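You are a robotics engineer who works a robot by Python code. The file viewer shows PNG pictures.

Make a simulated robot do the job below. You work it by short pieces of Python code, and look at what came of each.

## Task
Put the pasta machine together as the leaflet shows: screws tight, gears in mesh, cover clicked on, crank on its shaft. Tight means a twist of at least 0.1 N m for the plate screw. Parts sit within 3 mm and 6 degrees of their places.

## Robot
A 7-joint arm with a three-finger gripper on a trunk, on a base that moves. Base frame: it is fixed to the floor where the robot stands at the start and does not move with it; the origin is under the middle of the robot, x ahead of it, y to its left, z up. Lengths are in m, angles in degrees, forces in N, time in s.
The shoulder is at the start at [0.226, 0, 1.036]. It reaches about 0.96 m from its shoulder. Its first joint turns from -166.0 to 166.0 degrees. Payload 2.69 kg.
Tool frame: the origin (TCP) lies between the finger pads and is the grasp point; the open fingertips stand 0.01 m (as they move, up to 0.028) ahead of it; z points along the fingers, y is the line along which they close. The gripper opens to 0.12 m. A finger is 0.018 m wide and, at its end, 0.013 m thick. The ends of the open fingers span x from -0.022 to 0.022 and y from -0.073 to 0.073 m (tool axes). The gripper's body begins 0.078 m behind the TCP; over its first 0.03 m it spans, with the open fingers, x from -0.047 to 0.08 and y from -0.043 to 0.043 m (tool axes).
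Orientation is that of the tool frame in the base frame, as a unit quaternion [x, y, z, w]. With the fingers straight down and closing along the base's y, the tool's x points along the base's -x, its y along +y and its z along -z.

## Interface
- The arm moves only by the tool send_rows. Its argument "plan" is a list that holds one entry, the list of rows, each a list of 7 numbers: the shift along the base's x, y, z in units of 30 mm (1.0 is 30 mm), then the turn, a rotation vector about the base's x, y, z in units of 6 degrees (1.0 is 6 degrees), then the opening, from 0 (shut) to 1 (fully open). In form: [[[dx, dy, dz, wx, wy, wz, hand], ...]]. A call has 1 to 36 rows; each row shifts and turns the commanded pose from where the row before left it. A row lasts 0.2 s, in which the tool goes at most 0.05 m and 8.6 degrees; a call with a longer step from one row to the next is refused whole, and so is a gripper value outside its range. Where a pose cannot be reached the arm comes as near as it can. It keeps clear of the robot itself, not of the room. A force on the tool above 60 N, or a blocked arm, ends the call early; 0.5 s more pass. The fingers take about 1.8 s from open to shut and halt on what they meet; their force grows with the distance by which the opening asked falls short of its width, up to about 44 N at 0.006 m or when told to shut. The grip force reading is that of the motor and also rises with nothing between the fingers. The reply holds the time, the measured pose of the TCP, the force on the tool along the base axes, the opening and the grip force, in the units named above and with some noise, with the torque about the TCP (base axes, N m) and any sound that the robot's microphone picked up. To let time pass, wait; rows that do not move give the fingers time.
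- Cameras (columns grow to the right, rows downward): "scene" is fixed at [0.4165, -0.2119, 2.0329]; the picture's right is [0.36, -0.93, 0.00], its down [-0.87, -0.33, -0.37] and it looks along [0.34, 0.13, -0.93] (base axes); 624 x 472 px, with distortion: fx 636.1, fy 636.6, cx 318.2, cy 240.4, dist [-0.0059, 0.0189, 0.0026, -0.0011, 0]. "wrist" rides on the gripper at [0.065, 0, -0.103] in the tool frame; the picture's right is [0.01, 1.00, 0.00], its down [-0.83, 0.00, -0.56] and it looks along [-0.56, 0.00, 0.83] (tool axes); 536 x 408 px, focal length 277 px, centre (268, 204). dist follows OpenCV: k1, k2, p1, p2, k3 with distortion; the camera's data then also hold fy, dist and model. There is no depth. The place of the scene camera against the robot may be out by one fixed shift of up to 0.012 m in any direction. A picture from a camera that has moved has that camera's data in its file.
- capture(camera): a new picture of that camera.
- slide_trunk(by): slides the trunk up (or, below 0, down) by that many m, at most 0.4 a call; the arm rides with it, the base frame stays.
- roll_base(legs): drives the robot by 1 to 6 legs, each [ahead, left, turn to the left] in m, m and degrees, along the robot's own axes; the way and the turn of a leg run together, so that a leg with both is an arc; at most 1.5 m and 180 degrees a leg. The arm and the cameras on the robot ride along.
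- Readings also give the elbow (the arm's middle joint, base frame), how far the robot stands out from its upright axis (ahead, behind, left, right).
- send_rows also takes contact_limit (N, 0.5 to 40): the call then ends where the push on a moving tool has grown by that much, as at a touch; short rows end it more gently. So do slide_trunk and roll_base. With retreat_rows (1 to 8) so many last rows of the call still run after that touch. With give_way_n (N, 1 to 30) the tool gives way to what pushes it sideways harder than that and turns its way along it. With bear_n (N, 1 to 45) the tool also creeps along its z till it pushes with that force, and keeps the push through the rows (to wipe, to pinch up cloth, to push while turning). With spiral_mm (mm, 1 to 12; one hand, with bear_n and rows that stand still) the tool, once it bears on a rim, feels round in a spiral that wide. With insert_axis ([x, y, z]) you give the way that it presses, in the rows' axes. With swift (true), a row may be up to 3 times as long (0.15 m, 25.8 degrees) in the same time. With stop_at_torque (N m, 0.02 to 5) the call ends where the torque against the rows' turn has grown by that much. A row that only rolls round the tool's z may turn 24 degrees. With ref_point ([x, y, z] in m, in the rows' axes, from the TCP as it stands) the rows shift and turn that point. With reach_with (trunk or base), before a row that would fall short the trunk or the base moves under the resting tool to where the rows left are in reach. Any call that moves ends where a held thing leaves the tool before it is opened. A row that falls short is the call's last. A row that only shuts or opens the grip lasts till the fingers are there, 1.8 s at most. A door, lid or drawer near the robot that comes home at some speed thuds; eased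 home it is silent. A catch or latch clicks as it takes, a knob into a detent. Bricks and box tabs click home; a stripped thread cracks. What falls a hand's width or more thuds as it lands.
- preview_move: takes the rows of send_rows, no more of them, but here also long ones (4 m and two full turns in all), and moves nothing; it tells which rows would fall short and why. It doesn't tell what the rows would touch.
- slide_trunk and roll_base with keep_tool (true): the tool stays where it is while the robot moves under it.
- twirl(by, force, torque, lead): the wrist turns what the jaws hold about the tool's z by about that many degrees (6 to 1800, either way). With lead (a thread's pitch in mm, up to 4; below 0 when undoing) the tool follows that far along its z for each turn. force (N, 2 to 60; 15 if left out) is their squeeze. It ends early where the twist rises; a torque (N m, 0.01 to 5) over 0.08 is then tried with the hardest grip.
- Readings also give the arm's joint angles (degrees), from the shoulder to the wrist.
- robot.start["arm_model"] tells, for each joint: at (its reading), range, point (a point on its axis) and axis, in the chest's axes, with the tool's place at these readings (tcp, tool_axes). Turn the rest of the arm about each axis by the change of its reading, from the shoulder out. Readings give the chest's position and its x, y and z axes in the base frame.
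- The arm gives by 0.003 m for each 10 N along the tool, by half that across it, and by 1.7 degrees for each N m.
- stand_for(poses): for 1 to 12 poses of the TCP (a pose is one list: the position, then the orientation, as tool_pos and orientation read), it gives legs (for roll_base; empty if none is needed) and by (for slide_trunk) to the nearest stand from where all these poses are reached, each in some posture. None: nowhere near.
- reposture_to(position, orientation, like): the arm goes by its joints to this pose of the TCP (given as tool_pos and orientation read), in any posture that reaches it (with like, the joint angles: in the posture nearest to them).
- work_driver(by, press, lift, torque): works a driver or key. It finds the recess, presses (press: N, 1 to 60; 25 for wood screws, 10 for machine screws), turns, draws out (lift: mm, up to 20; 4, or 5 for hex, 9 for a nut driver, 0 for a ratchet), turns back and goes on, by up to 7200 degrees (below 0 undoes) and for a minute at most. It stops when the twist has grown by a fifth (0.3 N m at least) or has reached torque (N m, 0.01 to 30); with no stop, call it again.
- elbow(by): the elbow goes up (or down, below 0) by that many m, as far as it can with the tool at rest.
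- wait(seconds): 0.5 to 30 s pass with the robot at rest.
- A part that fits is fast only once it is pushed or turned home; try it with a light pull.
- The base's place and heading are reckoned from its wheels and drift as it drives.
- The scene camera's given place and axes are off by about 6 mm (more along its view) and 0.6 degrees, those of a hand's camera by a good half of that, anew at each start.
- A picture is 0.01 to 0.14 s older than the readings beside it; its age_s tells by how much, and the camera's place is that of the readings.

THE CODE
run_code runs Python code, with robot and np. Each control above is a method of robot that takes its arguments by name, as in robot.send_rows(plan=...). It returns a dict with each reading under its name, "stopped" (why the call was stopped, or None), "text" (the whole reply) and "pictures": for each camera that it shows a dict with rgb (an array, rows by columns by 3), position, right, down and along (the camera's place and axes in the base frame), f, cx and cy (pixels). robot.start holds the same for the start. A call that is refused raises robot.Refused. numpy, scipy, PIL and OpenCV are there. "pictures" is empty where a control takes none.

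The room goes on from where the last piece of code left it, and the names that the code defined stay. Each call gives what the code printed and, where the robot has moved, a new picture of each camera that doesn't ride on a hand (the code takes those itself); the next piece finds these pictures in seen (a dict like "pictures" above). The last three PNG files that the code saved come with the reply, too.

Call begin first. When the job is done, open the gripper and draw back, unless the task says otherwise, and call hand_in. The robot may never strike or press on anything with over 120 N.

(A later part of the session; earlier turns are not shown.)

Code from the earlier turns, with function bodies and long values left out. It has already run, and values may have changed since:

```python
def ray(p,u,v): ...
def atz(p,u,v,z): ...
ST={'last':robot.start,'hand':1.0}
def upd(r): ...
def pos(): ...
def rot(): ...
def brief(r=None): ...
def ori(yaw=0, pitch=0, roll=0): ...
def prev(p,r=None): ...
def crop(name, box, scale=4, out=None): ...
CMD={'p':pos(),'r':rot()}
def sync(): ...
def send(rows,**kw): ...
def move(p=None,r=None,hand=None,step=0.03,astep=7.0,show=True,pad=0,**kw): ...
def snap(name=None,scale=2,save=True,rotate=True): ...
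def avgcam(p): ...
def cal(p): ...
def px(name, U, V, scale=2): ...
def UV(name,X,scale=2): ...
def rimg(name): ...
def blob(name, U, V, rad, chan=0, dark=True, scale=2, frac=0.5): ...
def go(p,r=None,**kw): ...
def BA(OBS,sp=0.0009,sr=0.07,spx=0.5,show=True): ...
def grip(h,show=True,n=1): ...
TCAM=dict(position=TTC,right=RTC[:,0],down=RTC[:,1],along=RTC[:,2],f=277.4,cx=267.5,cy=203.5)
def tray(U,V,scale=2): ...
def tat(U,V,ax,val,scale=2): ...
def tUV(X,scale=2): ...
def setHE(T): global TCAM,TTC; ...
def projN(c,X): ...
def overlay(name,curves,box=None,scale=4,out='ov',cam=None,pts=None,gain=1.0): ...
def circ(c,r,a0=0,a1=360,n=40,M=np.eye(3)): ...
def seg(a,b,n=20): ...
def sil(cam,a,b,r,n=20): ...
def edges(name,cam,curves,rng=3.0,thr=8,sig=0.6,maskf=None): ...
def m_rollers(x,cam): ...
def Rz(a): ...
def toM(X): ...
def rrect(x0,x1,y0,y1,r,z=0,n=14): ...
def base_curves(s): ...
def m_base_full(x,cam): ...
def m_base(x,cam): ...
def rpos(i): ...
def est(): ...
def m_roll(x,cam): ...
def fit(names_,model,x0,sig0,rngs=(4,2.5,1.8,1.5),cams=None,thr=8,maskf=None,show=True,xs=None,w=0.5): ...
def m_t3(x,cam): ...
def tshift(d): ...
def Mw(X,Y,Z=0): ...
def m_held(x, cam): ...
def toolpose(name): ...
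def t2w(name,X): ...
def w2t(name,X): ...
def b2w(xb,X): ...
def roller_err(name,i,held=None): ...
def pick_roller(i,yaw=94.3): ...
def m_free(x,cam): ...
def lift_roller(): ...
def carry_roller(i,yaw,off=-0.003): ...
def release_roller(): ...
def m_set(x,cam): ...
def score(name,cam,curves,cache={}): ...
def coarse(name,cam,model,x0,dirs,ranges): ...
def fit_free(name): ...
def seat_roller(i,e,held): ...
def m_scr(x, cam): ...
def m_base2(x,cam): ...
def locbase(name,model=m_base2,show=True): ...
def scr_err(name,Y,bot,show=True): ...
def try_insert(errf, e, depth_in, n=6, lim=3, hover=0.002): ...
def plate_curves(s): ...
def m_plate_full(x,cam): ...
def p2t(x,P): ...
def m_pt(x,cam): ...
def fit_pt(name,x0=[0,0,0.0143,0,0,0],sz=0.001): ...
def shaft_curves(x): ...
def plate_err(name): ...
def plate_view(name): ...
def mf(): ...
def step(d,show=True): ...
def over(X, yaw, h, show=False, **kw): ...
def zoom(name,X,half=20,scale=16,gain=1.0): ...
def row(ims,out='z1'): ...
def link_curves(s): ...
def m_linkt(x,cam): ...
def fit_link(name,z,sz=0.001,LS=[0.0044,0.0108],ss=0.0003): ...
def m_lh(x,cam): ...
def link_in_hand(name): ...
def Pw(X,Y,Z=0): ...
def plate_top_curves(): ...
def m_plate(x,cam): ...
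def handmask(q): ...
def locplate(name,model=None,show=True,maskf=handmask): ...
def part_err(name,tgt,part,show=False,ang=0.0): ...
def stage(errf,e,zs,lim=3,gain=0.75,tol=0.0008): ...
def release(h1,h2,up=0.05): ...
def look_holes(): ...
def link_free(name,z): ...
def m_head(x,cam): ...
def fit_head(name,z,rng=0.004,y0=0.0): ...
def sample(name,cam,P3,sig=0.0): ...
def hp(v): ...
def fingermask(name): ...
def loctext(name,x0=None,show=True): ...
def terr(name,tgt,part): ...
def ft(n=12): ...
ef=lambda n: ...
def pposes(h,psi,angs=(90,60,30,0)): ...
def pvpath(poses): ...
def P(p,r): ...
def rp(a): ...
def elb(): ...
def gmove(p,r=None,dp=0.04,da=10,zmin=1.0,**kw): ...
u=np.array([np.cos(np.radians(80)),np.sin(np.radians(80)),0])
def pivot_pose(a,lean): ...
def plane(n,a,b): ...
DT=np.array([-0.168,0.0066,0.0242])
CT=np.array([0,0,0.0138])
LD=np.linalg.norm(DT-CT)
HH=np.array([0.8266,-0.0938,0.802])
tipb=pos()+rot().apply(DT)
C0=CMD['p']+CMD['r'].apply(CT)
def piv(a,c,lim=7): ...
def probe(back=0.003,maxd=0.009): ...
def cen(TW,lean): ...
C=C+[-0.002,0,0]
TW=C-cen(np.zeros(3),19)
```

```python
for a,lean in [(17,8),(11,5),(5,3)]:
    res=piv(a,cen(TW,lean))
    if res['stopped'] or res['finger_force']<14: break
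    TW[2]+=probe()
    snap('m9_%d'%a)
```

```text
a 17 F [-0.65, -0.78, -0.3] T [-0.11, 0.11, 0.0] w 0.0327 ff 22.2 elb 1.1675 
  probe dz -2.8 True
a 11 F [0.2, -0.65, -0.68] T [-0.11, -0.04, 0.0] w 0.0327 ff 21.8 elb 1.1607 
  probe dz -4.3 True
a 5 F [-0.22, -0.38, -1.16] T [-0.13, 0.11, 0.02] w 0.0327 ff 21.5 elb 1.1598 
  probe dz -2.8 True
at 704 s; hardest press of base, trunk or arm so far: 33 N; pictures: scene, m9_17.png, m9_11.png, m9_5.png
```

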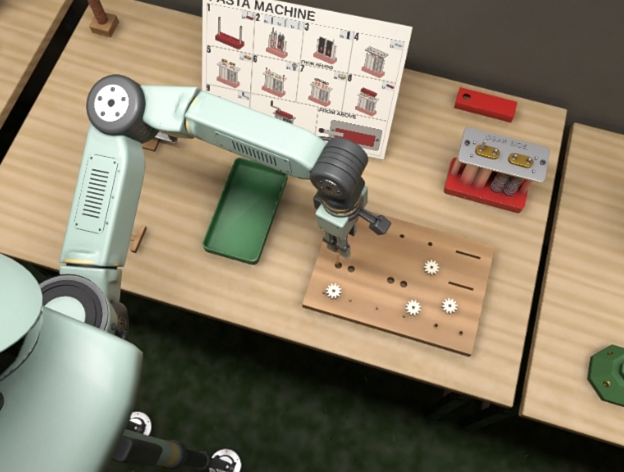

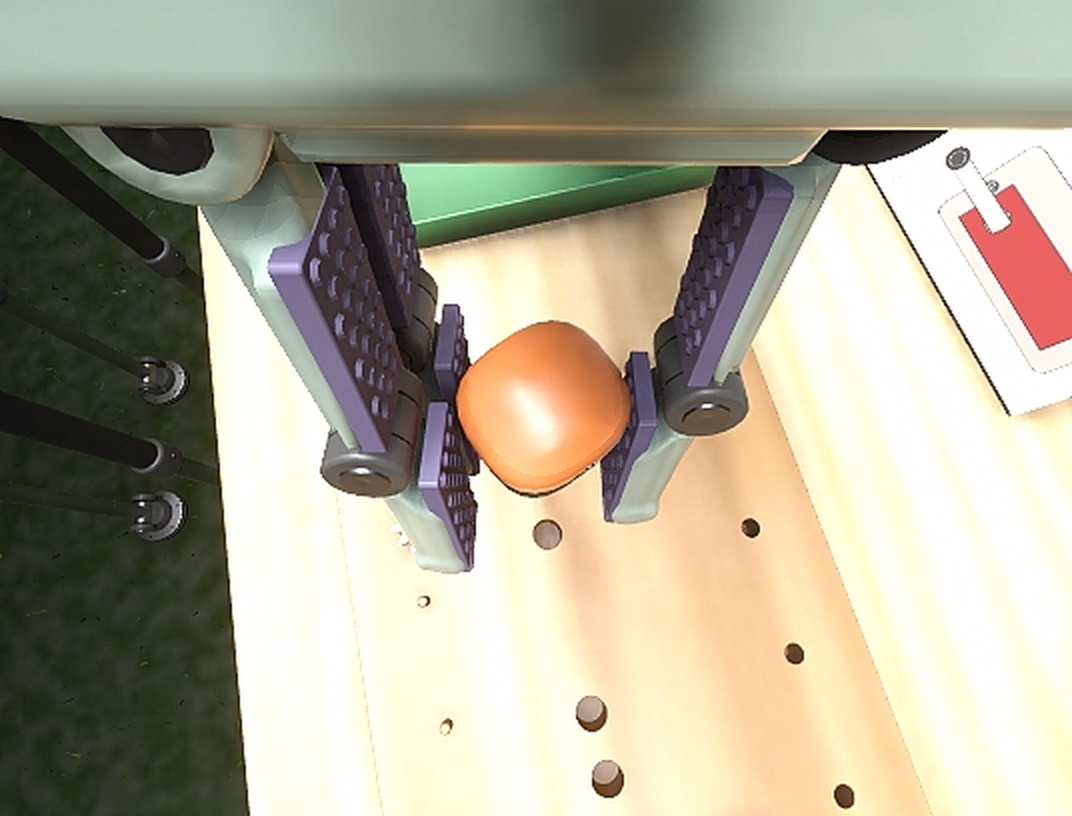

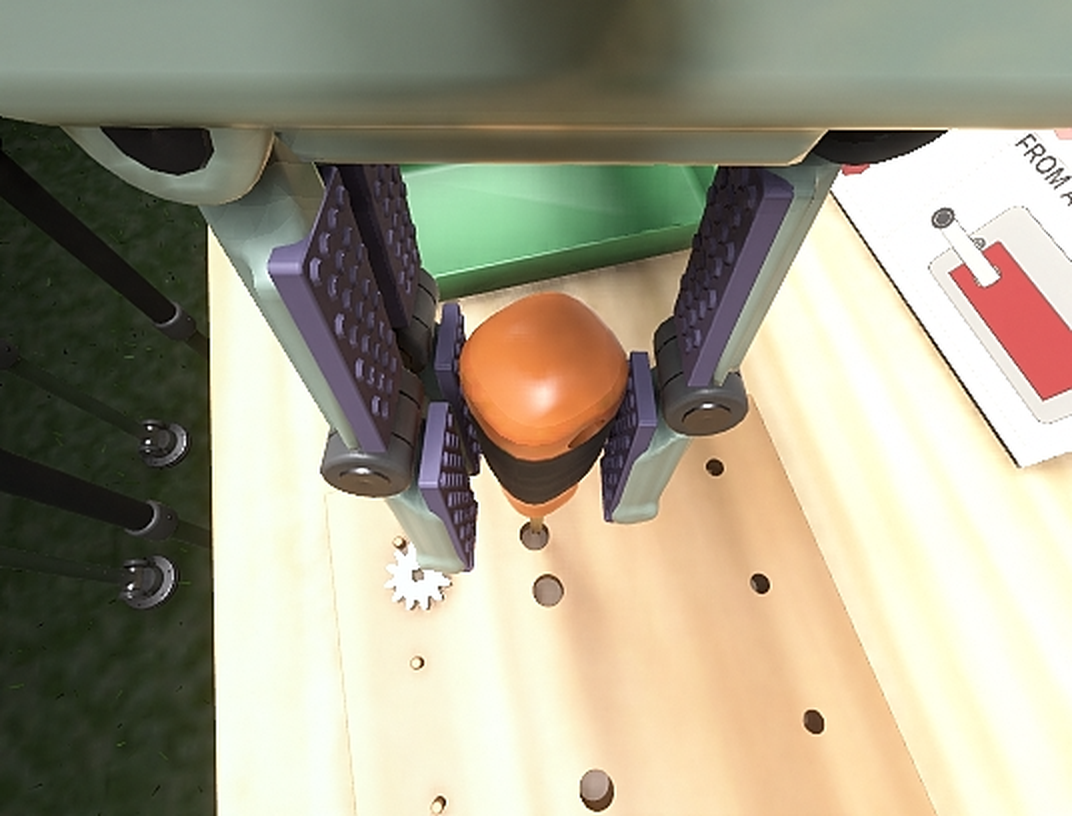

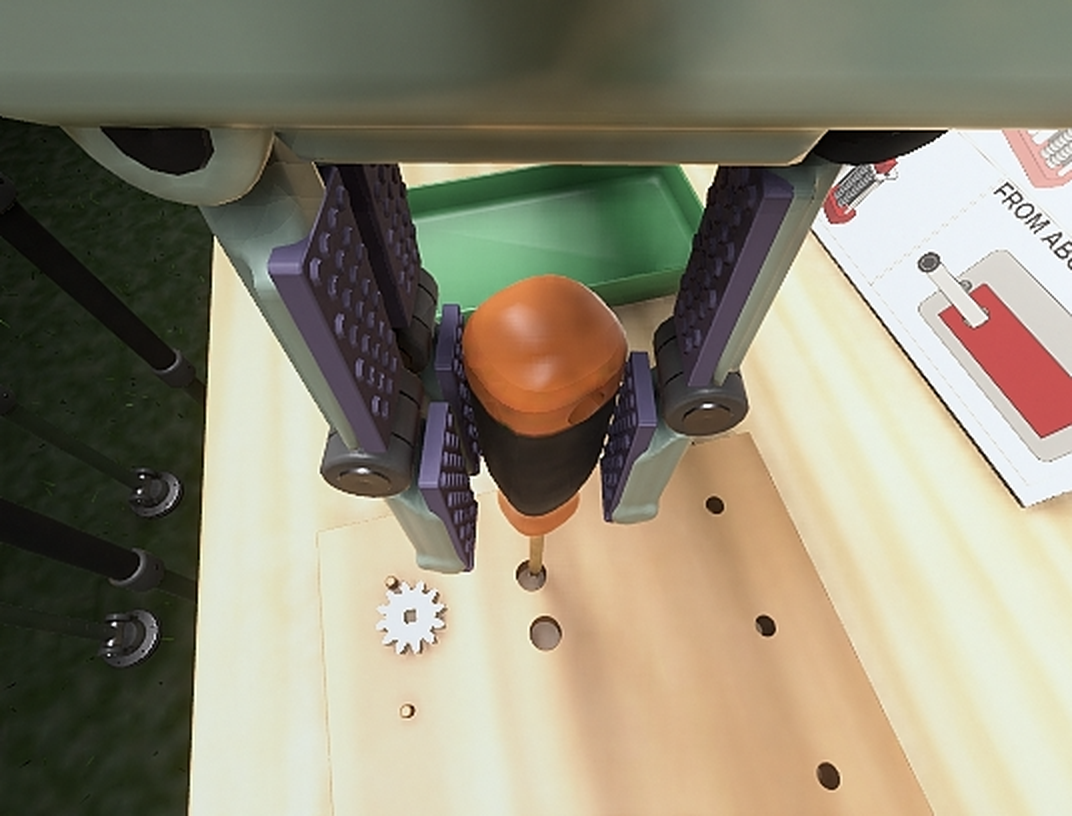

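```python
def tray(U,V):
    c=TCAM; return ray(c,535.5-U/2,407.5-V/2)
# calibrate s of features in m3 (axis known)
A0=np.array([0.0,0,0.0138]); dd=np.array([-0.168,0,0.0104]); dd/=np.linalg.norm(dd); up=np.array([dd[2],0,-dd[0]])*-1
print(up)
def sfeat(U,V,r):
    o,v=tray(U,V); M=np.array([[dd[0],-v[0]],[dd[2],-v[2]]]); b=(o-A0-r*up)[[0,2]]; t=np.linalg.solve(M,b); return t[0]
for n,U,V,r in [('rear notch',546,492,0.0168),('front notch',533,303,0.012),('neck sil',532,252,0.010),('rear sil',548,618,-0.012),('rear sil0',548,618,0.0)]:
    print(n,sfeat(U,V,r))
crop('m9_5',(210,125,330,305),6,out='c1'); crop('m3',(210,115,330,320),5,out='c2')
print(w2t('m9_5',atz(*px('m9_5',535,578),0.790)))
```

```text
[-0.0618 -0.     -0.9981]
rear notch -0.01715099226757325
front notch 0.04283571222160064
neck sil 0.06754035129702109
rear sil -0.032582899244484306
rear sil0 -0.036203659442229
[-0.0214  0.0018  0.1743]
at 704 s; hardest press of base, trunk or arm so far: 33 N; pictures: c1.png, c2.png
```

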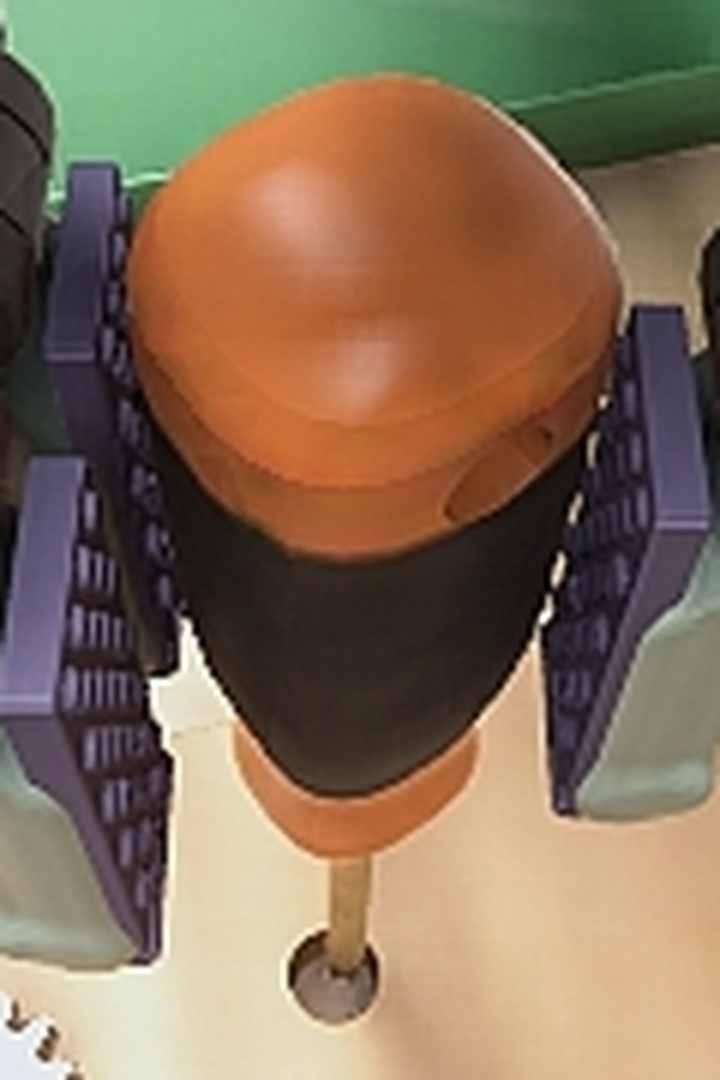

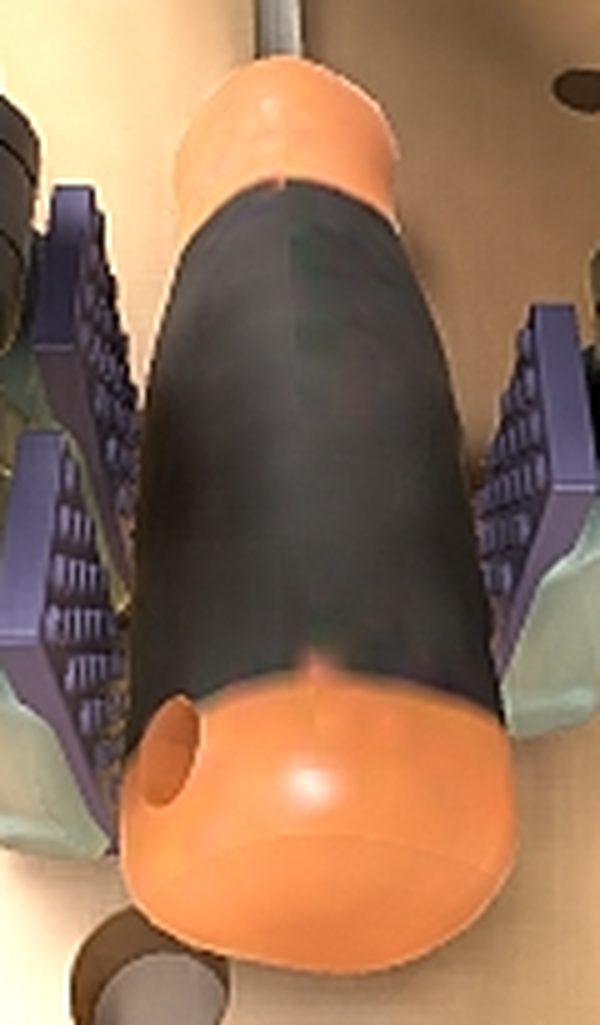

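```python
CT=np.array([-0.009,0,0.017]); 
C=CMD['p']+CMD['r'].apply(CT); tipw=CMD['p']+CMD['r'].apply([-0.0214,0.0018,0.1743]); print(C,tipw)
LD=0.158
TW=np.r_[HH[:2]-0.0035*u[:2]+[0.0005,0],tipw[2]]
for a,lean in [(12,1),(22,0),(33,0)]:
    res=piv(a,cen(TW,lean))
    if res['stopped'] or res['finger_force']<15: break
    TW[2]+=probe()
snap('n1')
```

```text
[ 0.8295 -0.092   0.9493] [ 0.8269 -0.094   0.7916]
a 12 F [0.12, 0.8, -0.87] T [0.08, -0.01, -0.01] w 0.0327 ff 21.5 elb 1.1428 
  probe dz -4.3 True
a 22 F [-0.14, 0.55, -0.45] T [0.1, 0.01, -0.01] w 0.0327 ff 22.0 elb 1.1111 
  probe dz -2.8 True
a 33 F [-0.2, 0.73, -1.0] T [0.13, 0.02, -0.02] w 0.0327 ff 21.6 elb 1.0658 
  probe dz -4.0 True
at 717 s; hardest press of base, trunk or arm so far: 33 N; pictures: scene, n1.png
```

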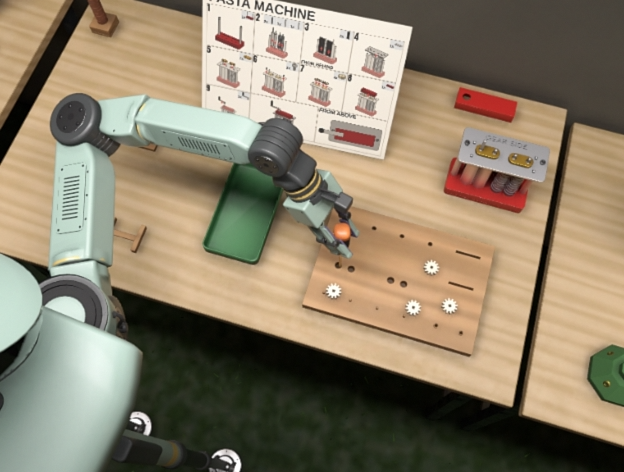

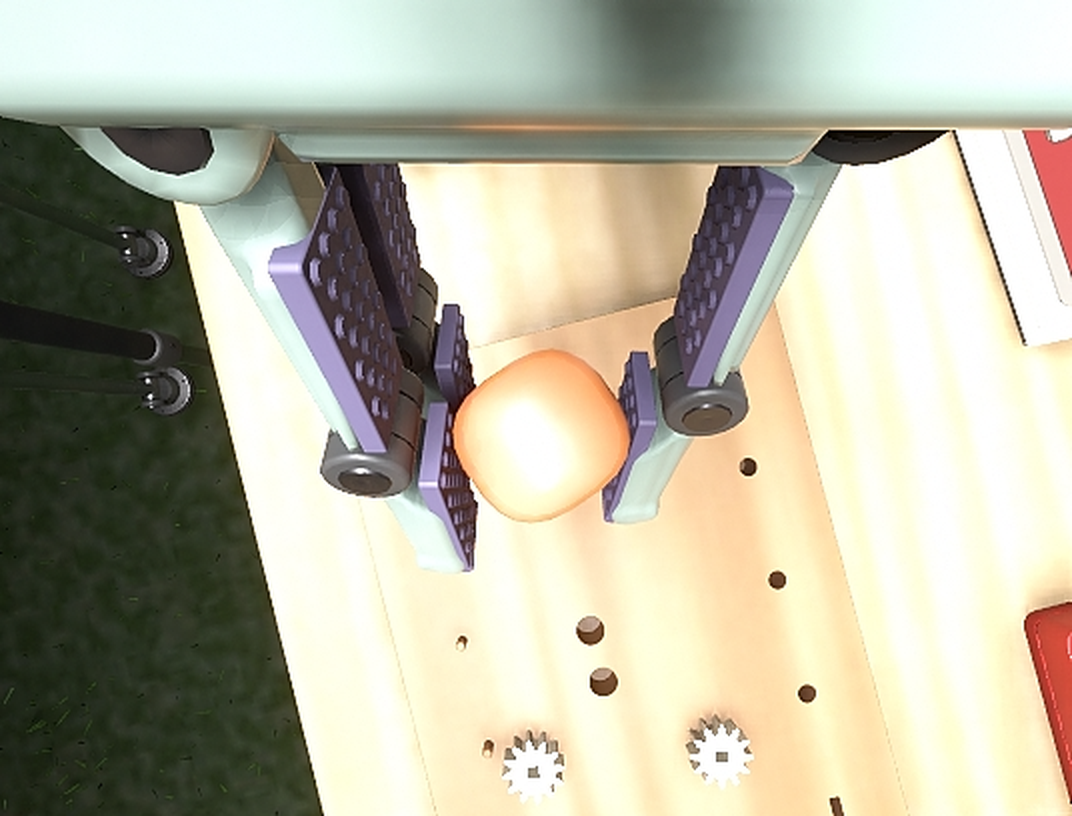

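```python
z0=None
for i in range(16):
    f=step([0,0,-0.002],show=False); r=ST['last']
    if z0 is None and f[2]>1: z0=pos()[2]
    print(i,'z %.4f'%pos()[2],'F',f,'T',r['torque'],'w',r['grip_width'],'ff',r['finger_force'],'elb',elb()[2])
    if f[2]>36 or r['stopped'] or (z0 is not None and z0-pos()[2]>0.014): break
snap('n2')
```

```text
0 z 0.9654 F [ 0.54 -0.03 -0.71] T [0.03, 0.0, 0.04] w 0.0327 ff 22.3 elb 1.0664
1 z 0.9631 F [-0.64  0.    0.38] T [-0.03, 0.1, -0.03] w 0.0327 ff 22.3 elb 1.0661
2 z 0.9631 F [0.44 0.14 4.69] T [-0.1, 0.02, 0.01] w 0.0327 ff 21.3 elb 1.0685
3 z 0.9631 F [-0.25 -0.12  8.9 ] T [-0.06, 0.05, -0.05] w 0.0327 ff 23.0 elb 1.066
4 z 0.9631 F [-0.58  0.22 13.74] T [-0.09, 0.05, 0.0] w 0.0327 ff 22.2 elb 1.0639
5 z 0.9631 F [-0.62  0.3  18.08] T [-0.09, 0.07, -0.01] w 0.0327 ff 21.3 elb 1.0641
6 z 0.9628 F [-0.6   0.39 21.89] T [-0.07, 0.05, 0.02] w 0.0327 ff 22.2 elb 1.0618
7 z 0.9627 F [-0.66 -0.09 26.33] T [-0.07, 0.02, 0.02] w 0.0327 ff 21.7 elb 1.0618
8 z 0.9633 F [ 0.63 -0.11 27.52] T [-0.08, -0.05, 0.02] w 0.0327 ff 22.0 elb 1.0648
9 z 0.9596 F [ 0.22  0.09 26.43] T [-0.05, -0.01, 0.05] w 0.0327 ff 22.6 elb 1.06
10 z 0.9574 F [-0.15  0.33 25.46] T [-0.03, 0.02, -0.02] w 0.0325 ff 22.1 elb 1.0617
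11 z 0.9560 F [-0.04  0.52 25.61] T [-0.01, 0.03, -0.04] w 0.0325 ff 21.2 elb 1.0607
12 z 0.9545 F [-0.4   0.55 26.43] T [-0.02, -0.04, -0.07] w 0.0325 ff 21.4 elb 1.0579
13 z 0.9522 F [ 0.12  0.84 26.78] T [0.04, 0.01, 0.0] w 0.0325 ff 20.5 elb 1.0579
14 z 0.9477 F [ 0.12  0.9  25.88] T [0.04, -0.02, -0.03] w 0.0319 ff 20.4 elb 1.0554
at 731 s; hardest press of base, trunk or arm so far: 33 N; pictures: scene, n2.png
```

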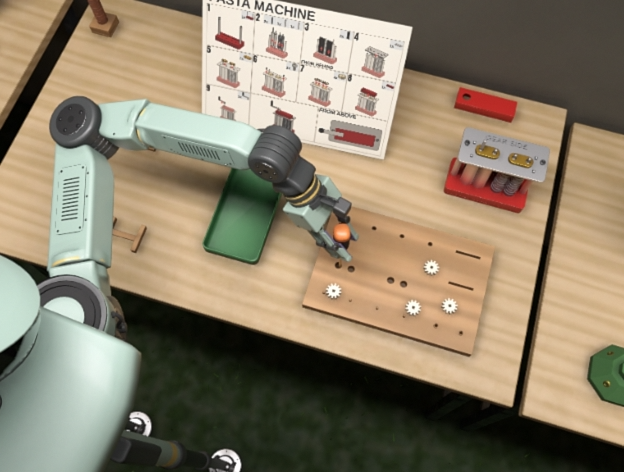

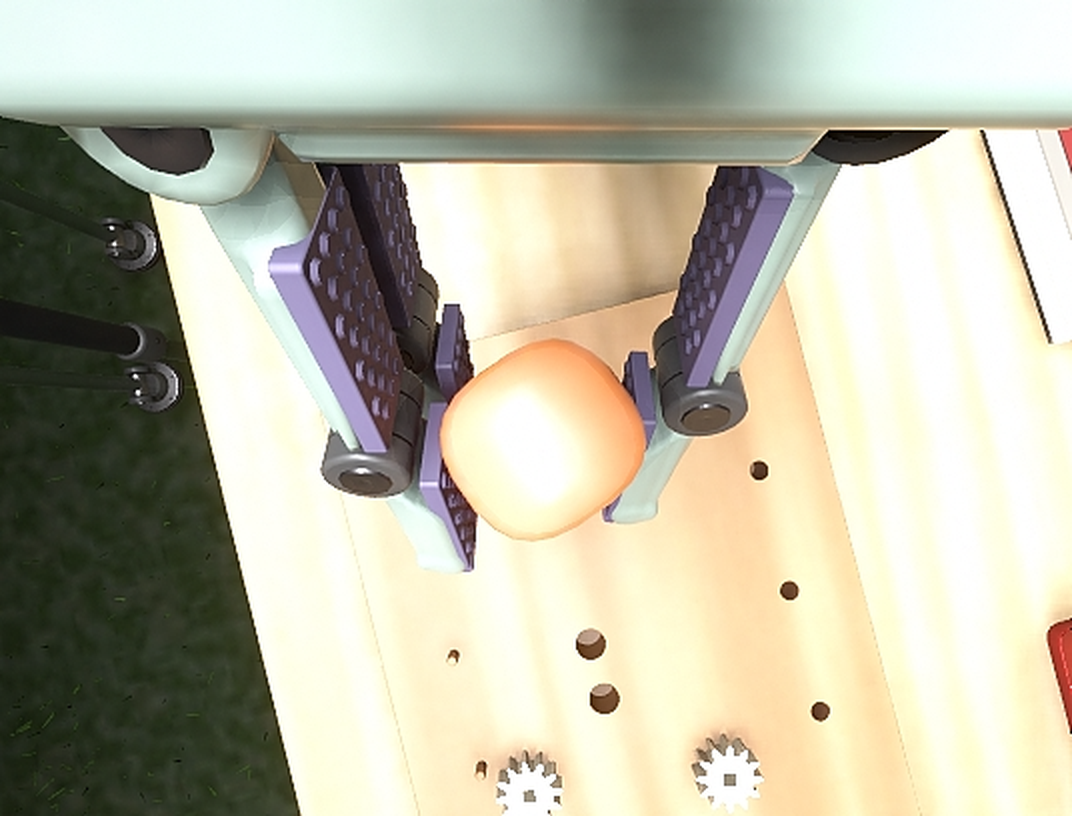

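```python
for i in range(8):
    f=step([0,0,0.0025],show=False); print(pos()[2],f)
    if f[2]<0.3: break
step([0,0,0.002])
CT=np.array([-0.0006,0,0.0041])
C=CMD['p']+CMD['r'].apply(CT); print(C)
TW=np.r_[HH[:2]+0.0035*u[:2]+[0.0005,0],C[2]-LD]
for a,lean in [(24,1),(15,1),(7,0.5),(3,0)]:
    res=piv(a,cen(TW,lean))
    if res['stopped'] or res['finger_force']<13: break
    TW[2]+=probe()
snap('n3')
```

```text
0.9489 [ 0.29  0.77 19.29]
0.9489 [ 0.69  0.17 14.81]
0.9482 [1.03 0.13 8.27]
0.9482 [1.15 0.06 3.81]
0.9499 [ 0.11  0.39 -0.6 ]
p [ 0.8267 -0.0965  0.9499] F [-0.32  0.22 -0.57] T [-0.02, -0.06, 0.03] 
[ 0.8265 -0.0973  0.9473]
a 24 F [0.14, -0.75, -0.75] T [-0.07, 0.05, -0.01] w 0.0319 ff 19.2 elb 1.0978 
  probe dz -3.4 True
a 15 F [-0.27, -0.17, -0.61] T [-0.04, 0.0, -0.04] w 0.0319 ff 18.5 elb 1.1246 
  probe dz -3.0 True
a 7 F [-0.06, -0.54, -1.05] T [-0.08, 0.01, -0.01] w 0.0319 ff 19.3 elb 1.1504 
  probe dz -4.3 True
a 3 F [0.3, -0.59, -1.04] T [-0.06, 0.03, -0.01] w 0.0319 ff 18.9 elb 1.1599 
  probe dz -3.1 True
at 753 s; hardest press of base, trunk or arm so far: 33 N; pictures: scene, n3.png
```

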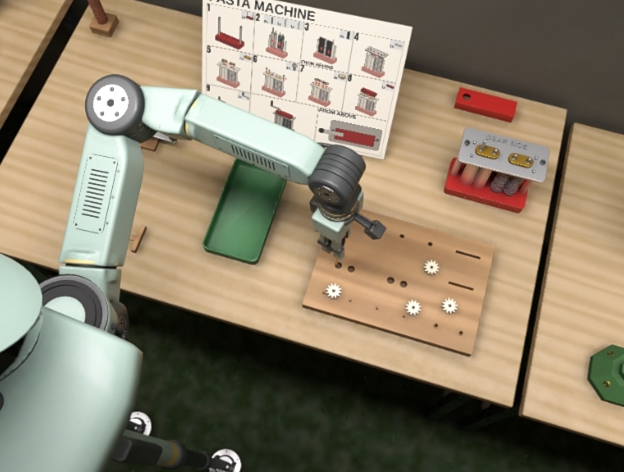

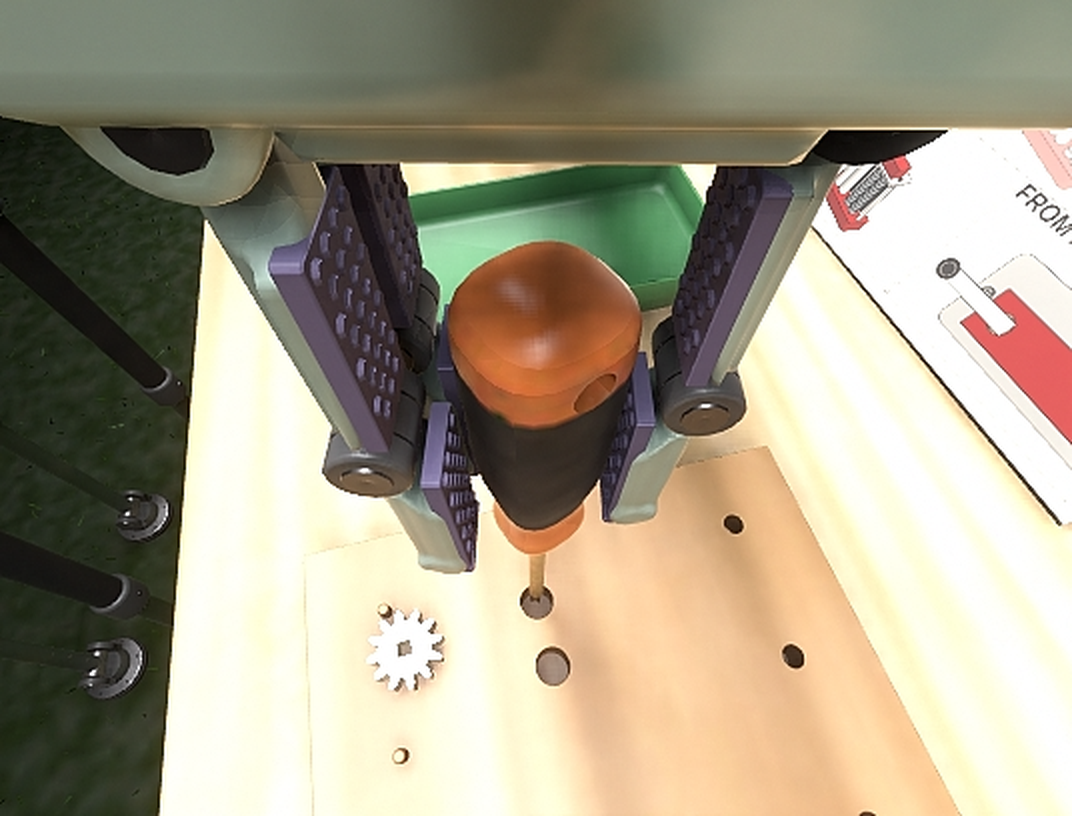

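```python
def hpose(name,Vtip,Utip,Vb,L=None):
    tip=w2t(name,atz(*px(name,Utip,Vtip),0.7905))
    o,v=tray(540,Vb)
    best=None
    for th in np.arange(-8,12,0.05):
        t=np.radians(th); Q=tip+0.187*np.array([np.sin(t),0,-np.cos(t)]); s=Q+0.0165*np.array([np.cos(t),0,np.sin(t)])
        e=abs(o[0]+v[0]/v[2]*(s[2]-o[2])-s[0])
        if best is None or e<best[0]: best=(e,th,Q)
    print('tip',tip,'theta %.2f'%best[1],'rear band centre',best[2]); return tip
hpose('n3',603,537,427)
res=piv(0,cen(TW,0)); snap('n4'); crop('n4',(210,110,330,325),5,out='c1')
```

```text
tip [-0.0052  0.0007  0.1591] theta 1.35 rear band centre [-0.0008  0.0007 -0.0278]
a 0 F [-0.04, -0.4, -0.63] T [-0.08, -0.03, -0.01] w 0.0319 ff 18.5 elb 1.1622
at 754 s; hardest press of base, trunk or arm so far: 33 N; pictures: scene, n4.png, c1.png
```

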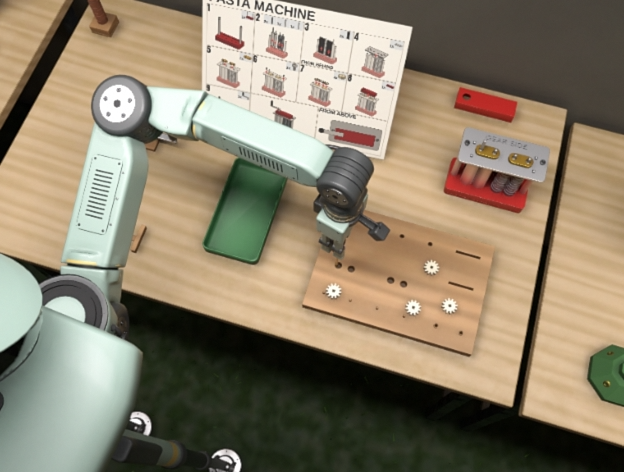

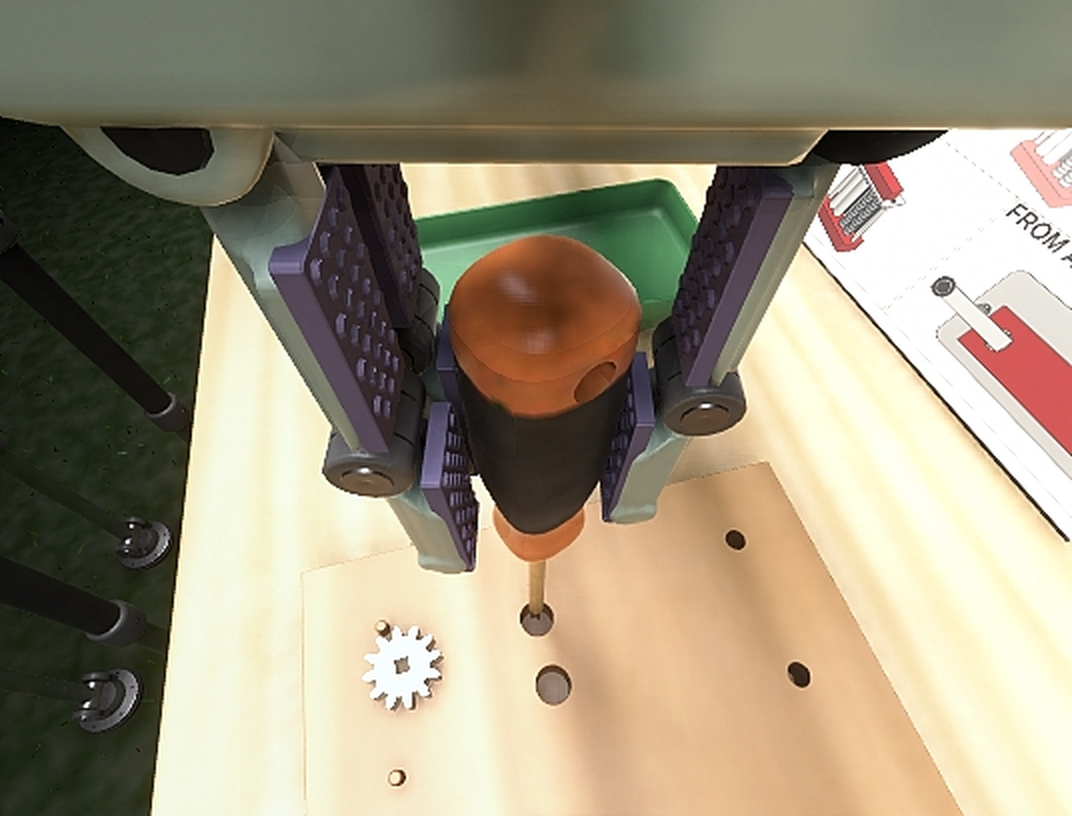

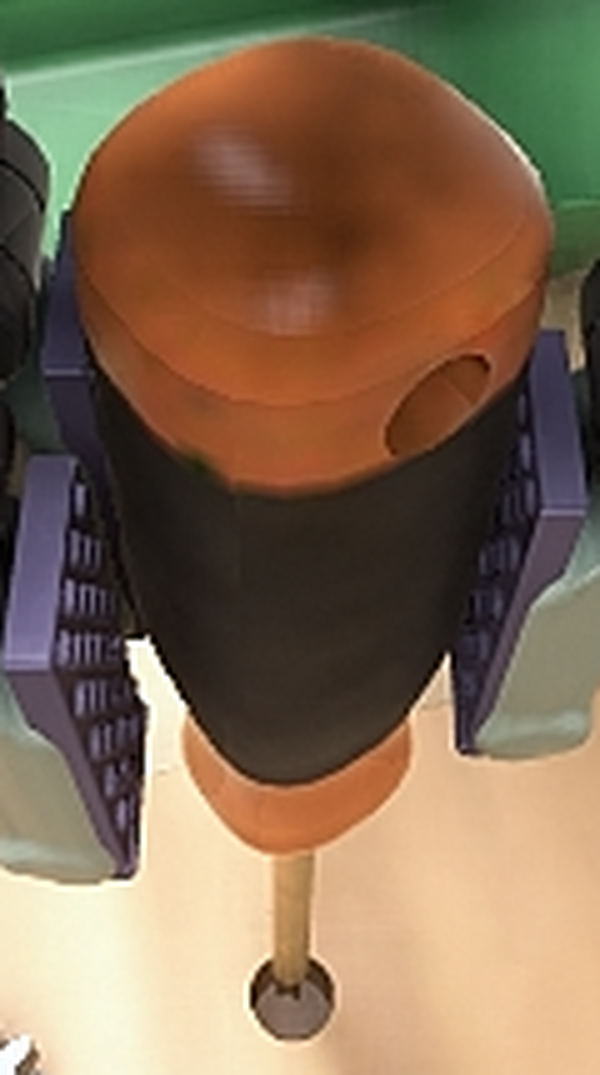

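```python
hpose('n4',619,536,416)
step([0,-0.002,0])
grip(0.0,n=3)
move(CMD['p']+[0,0,0.018],step=0.004,pad=2); snap('n5'); crop('n5',(240,260,300,330),12,out='c1')
```

```text
tip [0.0016 0.0012 0.1601] theta -1.45 rear band centre [-0.0031  0.0012 -0.0268]
p [ 0.8281 -0.0912  0.9499] F [ 0.34  0.04 -0.74] T [0.0, 0.02, -0.01] 
t756 p [ 0.8281 -0.0912  0.9496] z [-0.004  0.002 -1.   ] yaw 79.8 F [-0.1, -0.6, -1.8] T [-0.01, -0.02, 0.01] w 0.0319 ff 43.0 J [-15.0, 110.1, 81.5, 108.1, 68.0, 91.5, 5.1] | None ['mean force: [-0.04, 0.3, -0.96]', "joints allow a turn about the tool's z of: [170.0, -180.0]", 'hardest press of base, trunk or arm so far: 33 N', 'stops so far: 1']
t757 p [ 0.8279 -0.0921  0.968 ] z [-0.004  0.002 -1.   ] yaw 79.8 F [0.3, -0.5, -0.6] T [-0.01, 0.04, -0.02] w 0.0319 ff 41.6 J [-15.0, 111.3, 79.9, 106.9, 66.4, 93.1, 5.7] | None ['mean force: [-0.27, -0.05, -0.68]', "joints allow a turn about the tool's z of: [170.0, -180.0]", 'hardest press of base, trunk or arm so far: 33 N', 'stops so far: 1']
at 757 s; hardest press of base, trunk or arm so far: 33 N; pictures: scene, n5.png, c1.png
```

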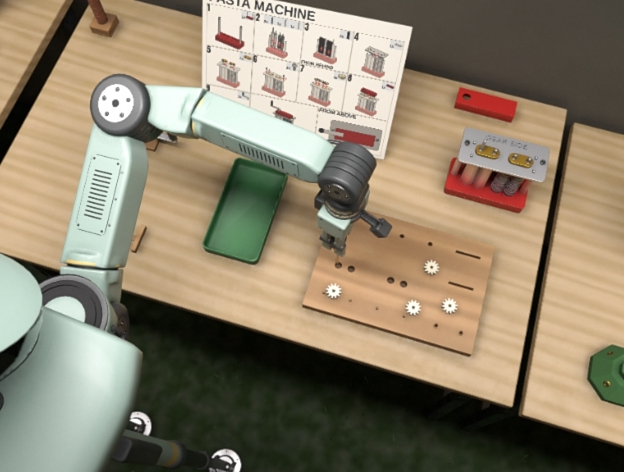

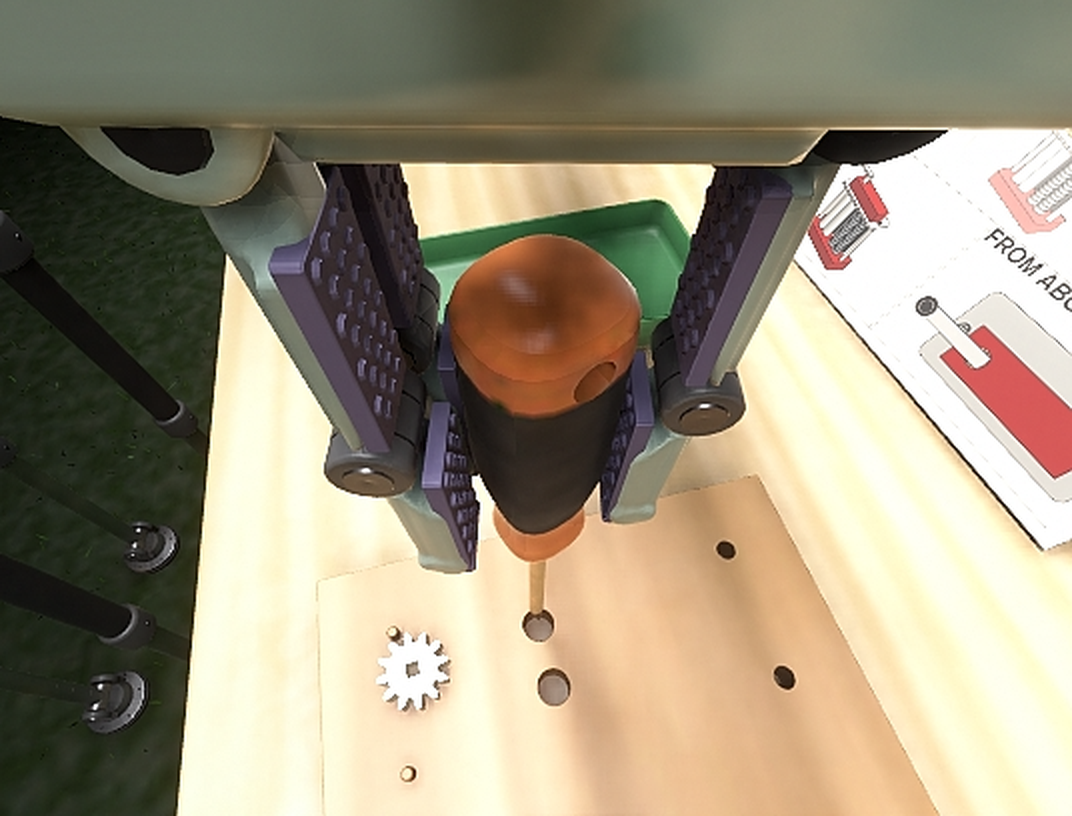

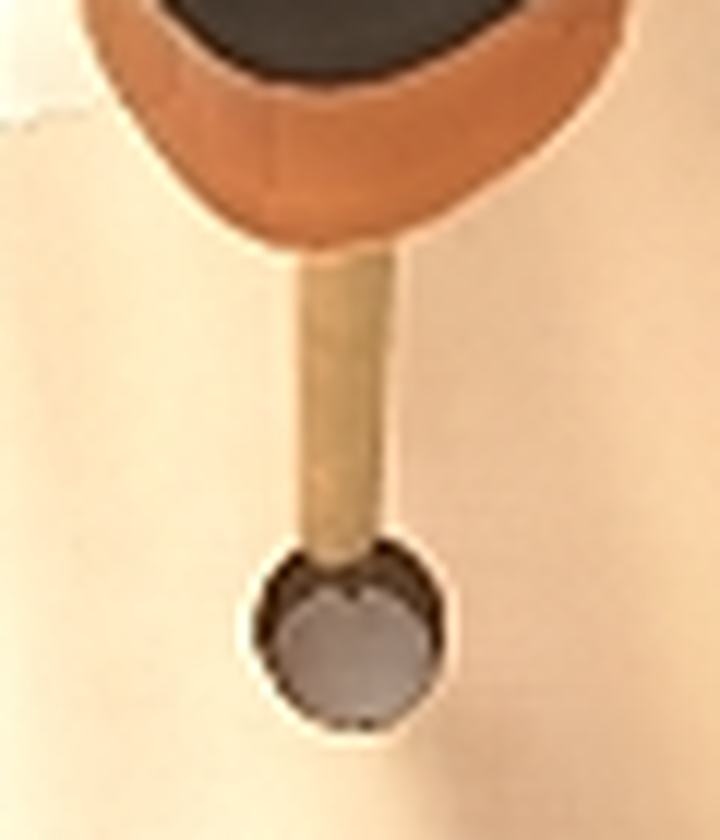

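```python
move(CMD['p']+[0.035,-0.01,0.0],step=0.012,pad=1,show=False)
r=move(CMD['p']+[0,0,-0.01],step=0.001,contact_limit=2,pad=2); snap('n6',save=False); crop('n6',(250,285,290,325),18,out='c1')
print(r['stopped'])
move(CMD['p']+[0,0,0.03],step=0.01,pad=2,show=False); snap('n7',save=False); crop('n7',(250,285,290,325),18,out='c2')
```

```text
t760 p [ 0.8621 -0.1022  0.9639] z [-0.004  0.005 -1.   ] yaw 79.6 F [-0.4, 0.3, -1.0] T [0.07, 0.05, 0.03] w 0.0319 ff 42.0 J [-12.8, 110.3, 82.2, 100.3, 68.3, 93.9, 10.5] | stopped in row 6: the force on the tool changed by as much as was asked; the commanded pose now lies on the row's line, as far along as the tool got ["joints allow a turn about the tool's z of: [160.0, -180.0]", 'hardest press of base, trunk or arm so far: 33 N', 'stops so far: 1', "stopped in row 6: the force on the tool changed by as much as was asked; the commanded pose now lies on the row's line, as far along as the tool got"]
stopped in row 6: the force on the tool changed by as much as was asked; the commanded pose now lies on the row's line, as far along as the tool got
at 761 s; hardest press of base, trunk or arm so far: 33 N; pictures: scene, c1.png, c2.png
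```

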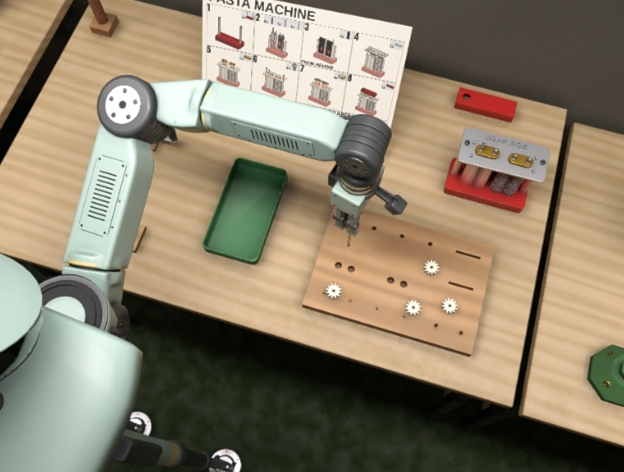

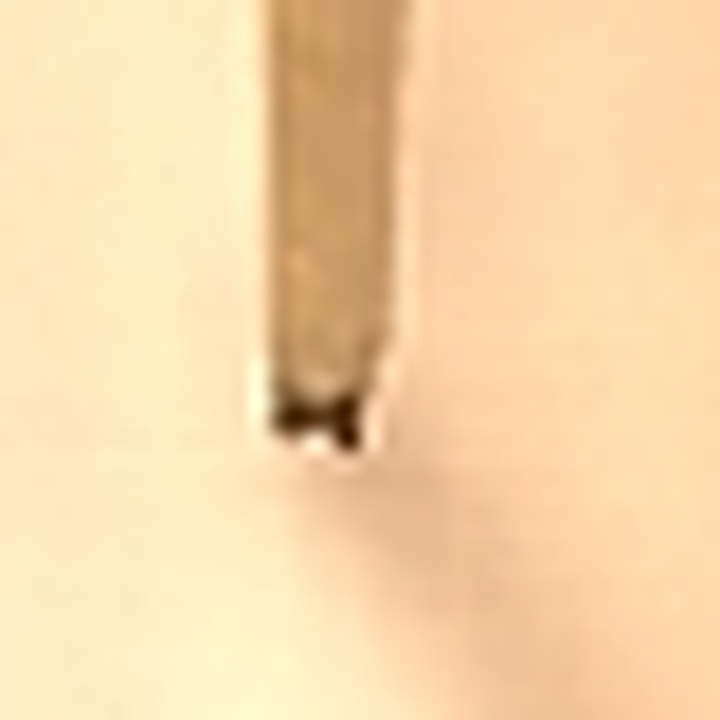

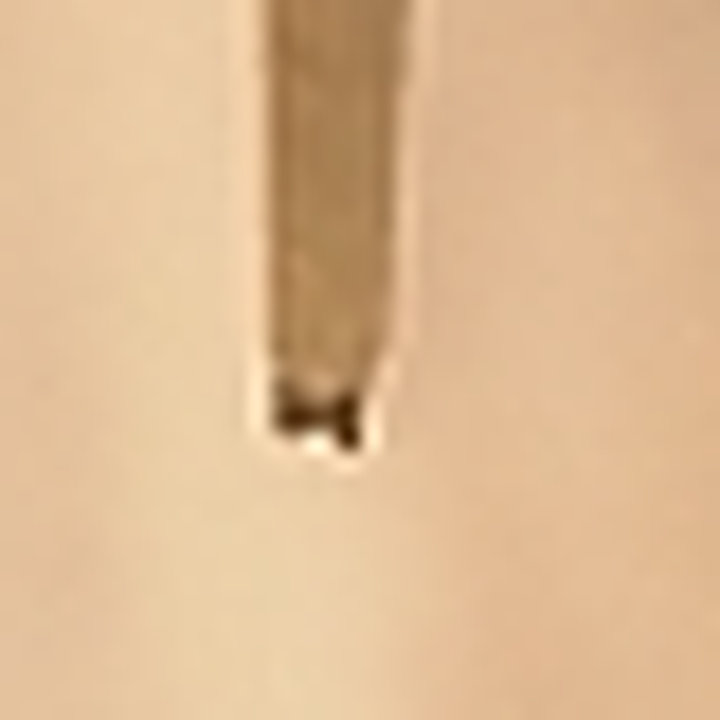

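```python
DTIP=tat(536,614.7,2,0.1612); print(DTIP)
gmove([0.93,0.16,1.17],ori(80,0),dp=0.08)
r=upd(robot.roll_base(legs=[[0,-0.46,0],[0.04,0,0]])); sync(); brief(); print(r['robot x, y, heading'],elb())
```

```text
Traceback (most recent call last):
  File "code139", line 1, in <module>
    DTIP=tat(536,614.7,2,0.1612); print(DTIP)
  File "code22", line 7, in tat
    o,r=tray(U,V,scale); return o+r*(val-o[ax])/r[ax]
        ~~~~^^^^^^^^^^^
TypeError: tray() takes 2 positional arguments but 3 were given
at 761 s; hardest press of base, trunk or arm so far: 33 N; pictures: none, as the robot has not moved
```

```python
def tray(U,V,scale=2): return ray(TCAM,535.5-U/scale,407.5-V/scale)
DTIP=tat(536,614.7,2,0.1612); print(DTIP)
ok=gmove([0.93,0.16,1.17],ori(80,0),dp=0.08)
assert ok
r=upd(robot.roll_base(legs=[[0,-0.46,0],[0.04,0,0]])); sync(); brief(); print(r['robot x, y, heading'],elb())
```

```text
[-0.0005  0.0012  0.1612]
t767 p [0.934  0.1615 1.1733] z [ 0.004 -0.002 -1.   ] yaw 80.2 F [-0.6, -0.1, -1.2] T [0.04, -0.01, 0.04] w 0.0319 ff 42.2 J [-45.1, 121.4, 63.0, 85.1, 57.5, 115.3, 44.3] | None ["joints allow a turn about the tool's z of: [120.0, -210.0]", 'hardest press of base, trunk or arm so far: 33 N', 'stops so far: 1']
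elbow [0.731  0.4051 1.2343]
t772 p [ 0.9691 -0.3132  1.1719] z [-0.001 -0.006 -1.   ] yaw 79.7 F [0.6, -0.3, -0.1] T [0.01, -0.03, 0.01] w 0.0319 ff 41.7 J [-45.1, 121.3, 63.0, 85.1, 57.3, 115.3, 44.3] | None ['hardest press of base, trunk or arm so far: 33 N', 'stops so far: 1']
[0.3077, -0.2502, -0.8] [ 0.769  -0.0651  1.2367]
at 772 s; hardest press of base, trunk or arm so far: 33 N; pictures: scene
```

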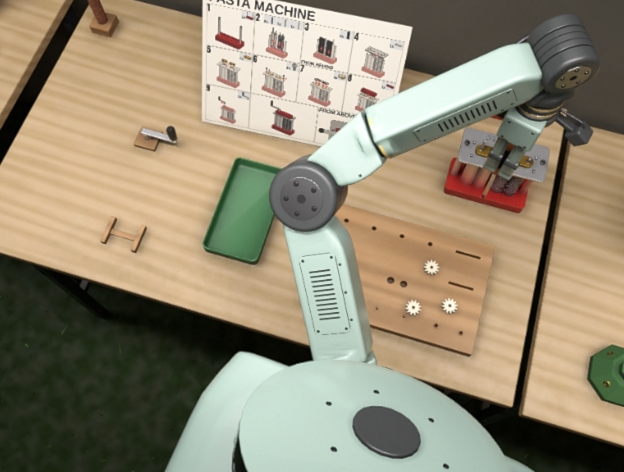

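```python
for y in (-0.27,-0.42):
    for z in (1.10,1.13,1.15):
        for yaw in (20,140):
            print(y,z,yaw,prev([1.125,y,z],ori(yaw,0))[:150])
print(ST['last']['text'])
```

```text
-0.27 1.1 20 every row is in reach
-0.27 1.1 140 every row is in reach
-0.27 1.13 20 every row is in reach
-0.27 1.13 140 every row is in reach
-0.27 1.15 20 every row is in reach
-0.27 1.15 140 every row is in reach
-0.42 1.1 20 every row is in reach
-0.42 1.1 140 every row is in reach
-0.42 1.13 20 every row is in reach
-0.42 1.13 140 every row is in reach
-0.42 1.15 20 every row is in reach
-0.42 1.15 140 every row is in reach
time_s: 771.8
tool_pos: [0.9691, -0.3132, 1.1719]
orientation: [-0.641, 0.768, -0.002, -0.002]
force: [0.6, -0.3, -0.1]
torque: [0.01, -0.03, 0.01]
grip_width: 0.0319
finger_force: 41.7
joint angles: [-45.1, 121.3, 63.0, 85.1, 57.3, 115.3, 44.3]
elbow: [0.769, -0.0651, 1.2367]
trunk travel left (down, up): [-0.612, 0.001]
robot x, y, heading: [0.3077, -0.2502, -0.8]
stands out: [0.715, 0.306, 0.306, 0.306]
chest position: [0.4314, -0.252, 1.0354]
chest axes: [[0.9999, -0.0122, 0.0003], [0.0122, 0.9999, 0.0], [-0.0003, 0.0, 1.0]]
hardest press of base, trunk or arm so far: 33 N
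stops so far: 1
at 772 s; hardest press of base, trunk or arm so far: 33 N; pictures: scene
```

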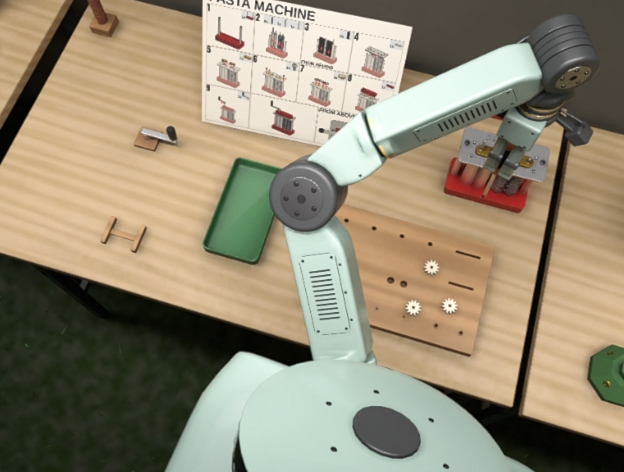

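```python
gmove([1.05,-0.41,1.15],ori(50,0),dp=0.08)
gmove([1.115,-0.42,1.135],ori(20,0),dp=0.08,pad=2); snap('s1')
gmove([1.12,-0.42,1.135],ori(110,0),da=30,pad=2); snap('s2')
```

```text
t774 p [ 1.0501 -0.4087  1.1504] z [ 0.003 -0.001 -1.   ] yaw 50.1 F [0.1, -0.1, -0.9] T [-0.01, -0.05, 0.01] w 0.0319 ff 42.3 J [-22.0, 119.0, 73.2, 65.2, 68.3, 115.5, 76.7] | None ["joints allow a turn about the tool's z of: [90.0, -250.0]", 'hardest press of base, trunk or arm so far: 33 N', 'stops so far: 1']
elbow [ 0.8314 -0.1721  1.2185]
t777 p [ 1.1139 -0.4199  1.1348] z [-0.002  0.002 -1.   ] yaw 19.9 F [0.8, 0.8, -0.7] T [-0.03, -0.03, -0.01] w 0.0319 ff 41.8 J [-10.1, 117.5, 80.4, 44.8, 75.8, 115.8, 119.2] | None ['mean force: [0.39, -0.01, -1.01]', "joints allow a turn about the tool's z of: [50.0, -290.0]", 'hardest press of base, trunk or arm so far: 33 N', 'stops so far: 1']
elbow [ 0.8491 -0.2367  1.2082]
t783 p [ 1.1213 -0.4199  1.1355] z [-0.003 -0.    -1.   ] yaw 109.8 F [0.1, -0.2, -1.5] T [-0.01, -0.03, -0.01] w 0.0319 ff 42.0 J [-8.7, 119.4, 85.9, 41.5, 72.1, 114.3, 31.8] | None ['mean force: [-0.15, 0.19, -0.58]', "joints allow a turn about the tool's z of: [140.0, -200.0]", 'hardest press of base, trunk or arm so far: 33 N', 'stops so far: 1']
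elbow [ 0.8471 -0.247   1.2145]
at 783 s; hardest press of base, trunk or arm so far: 33 N; pictures: scene, s1.png, s2.png
```

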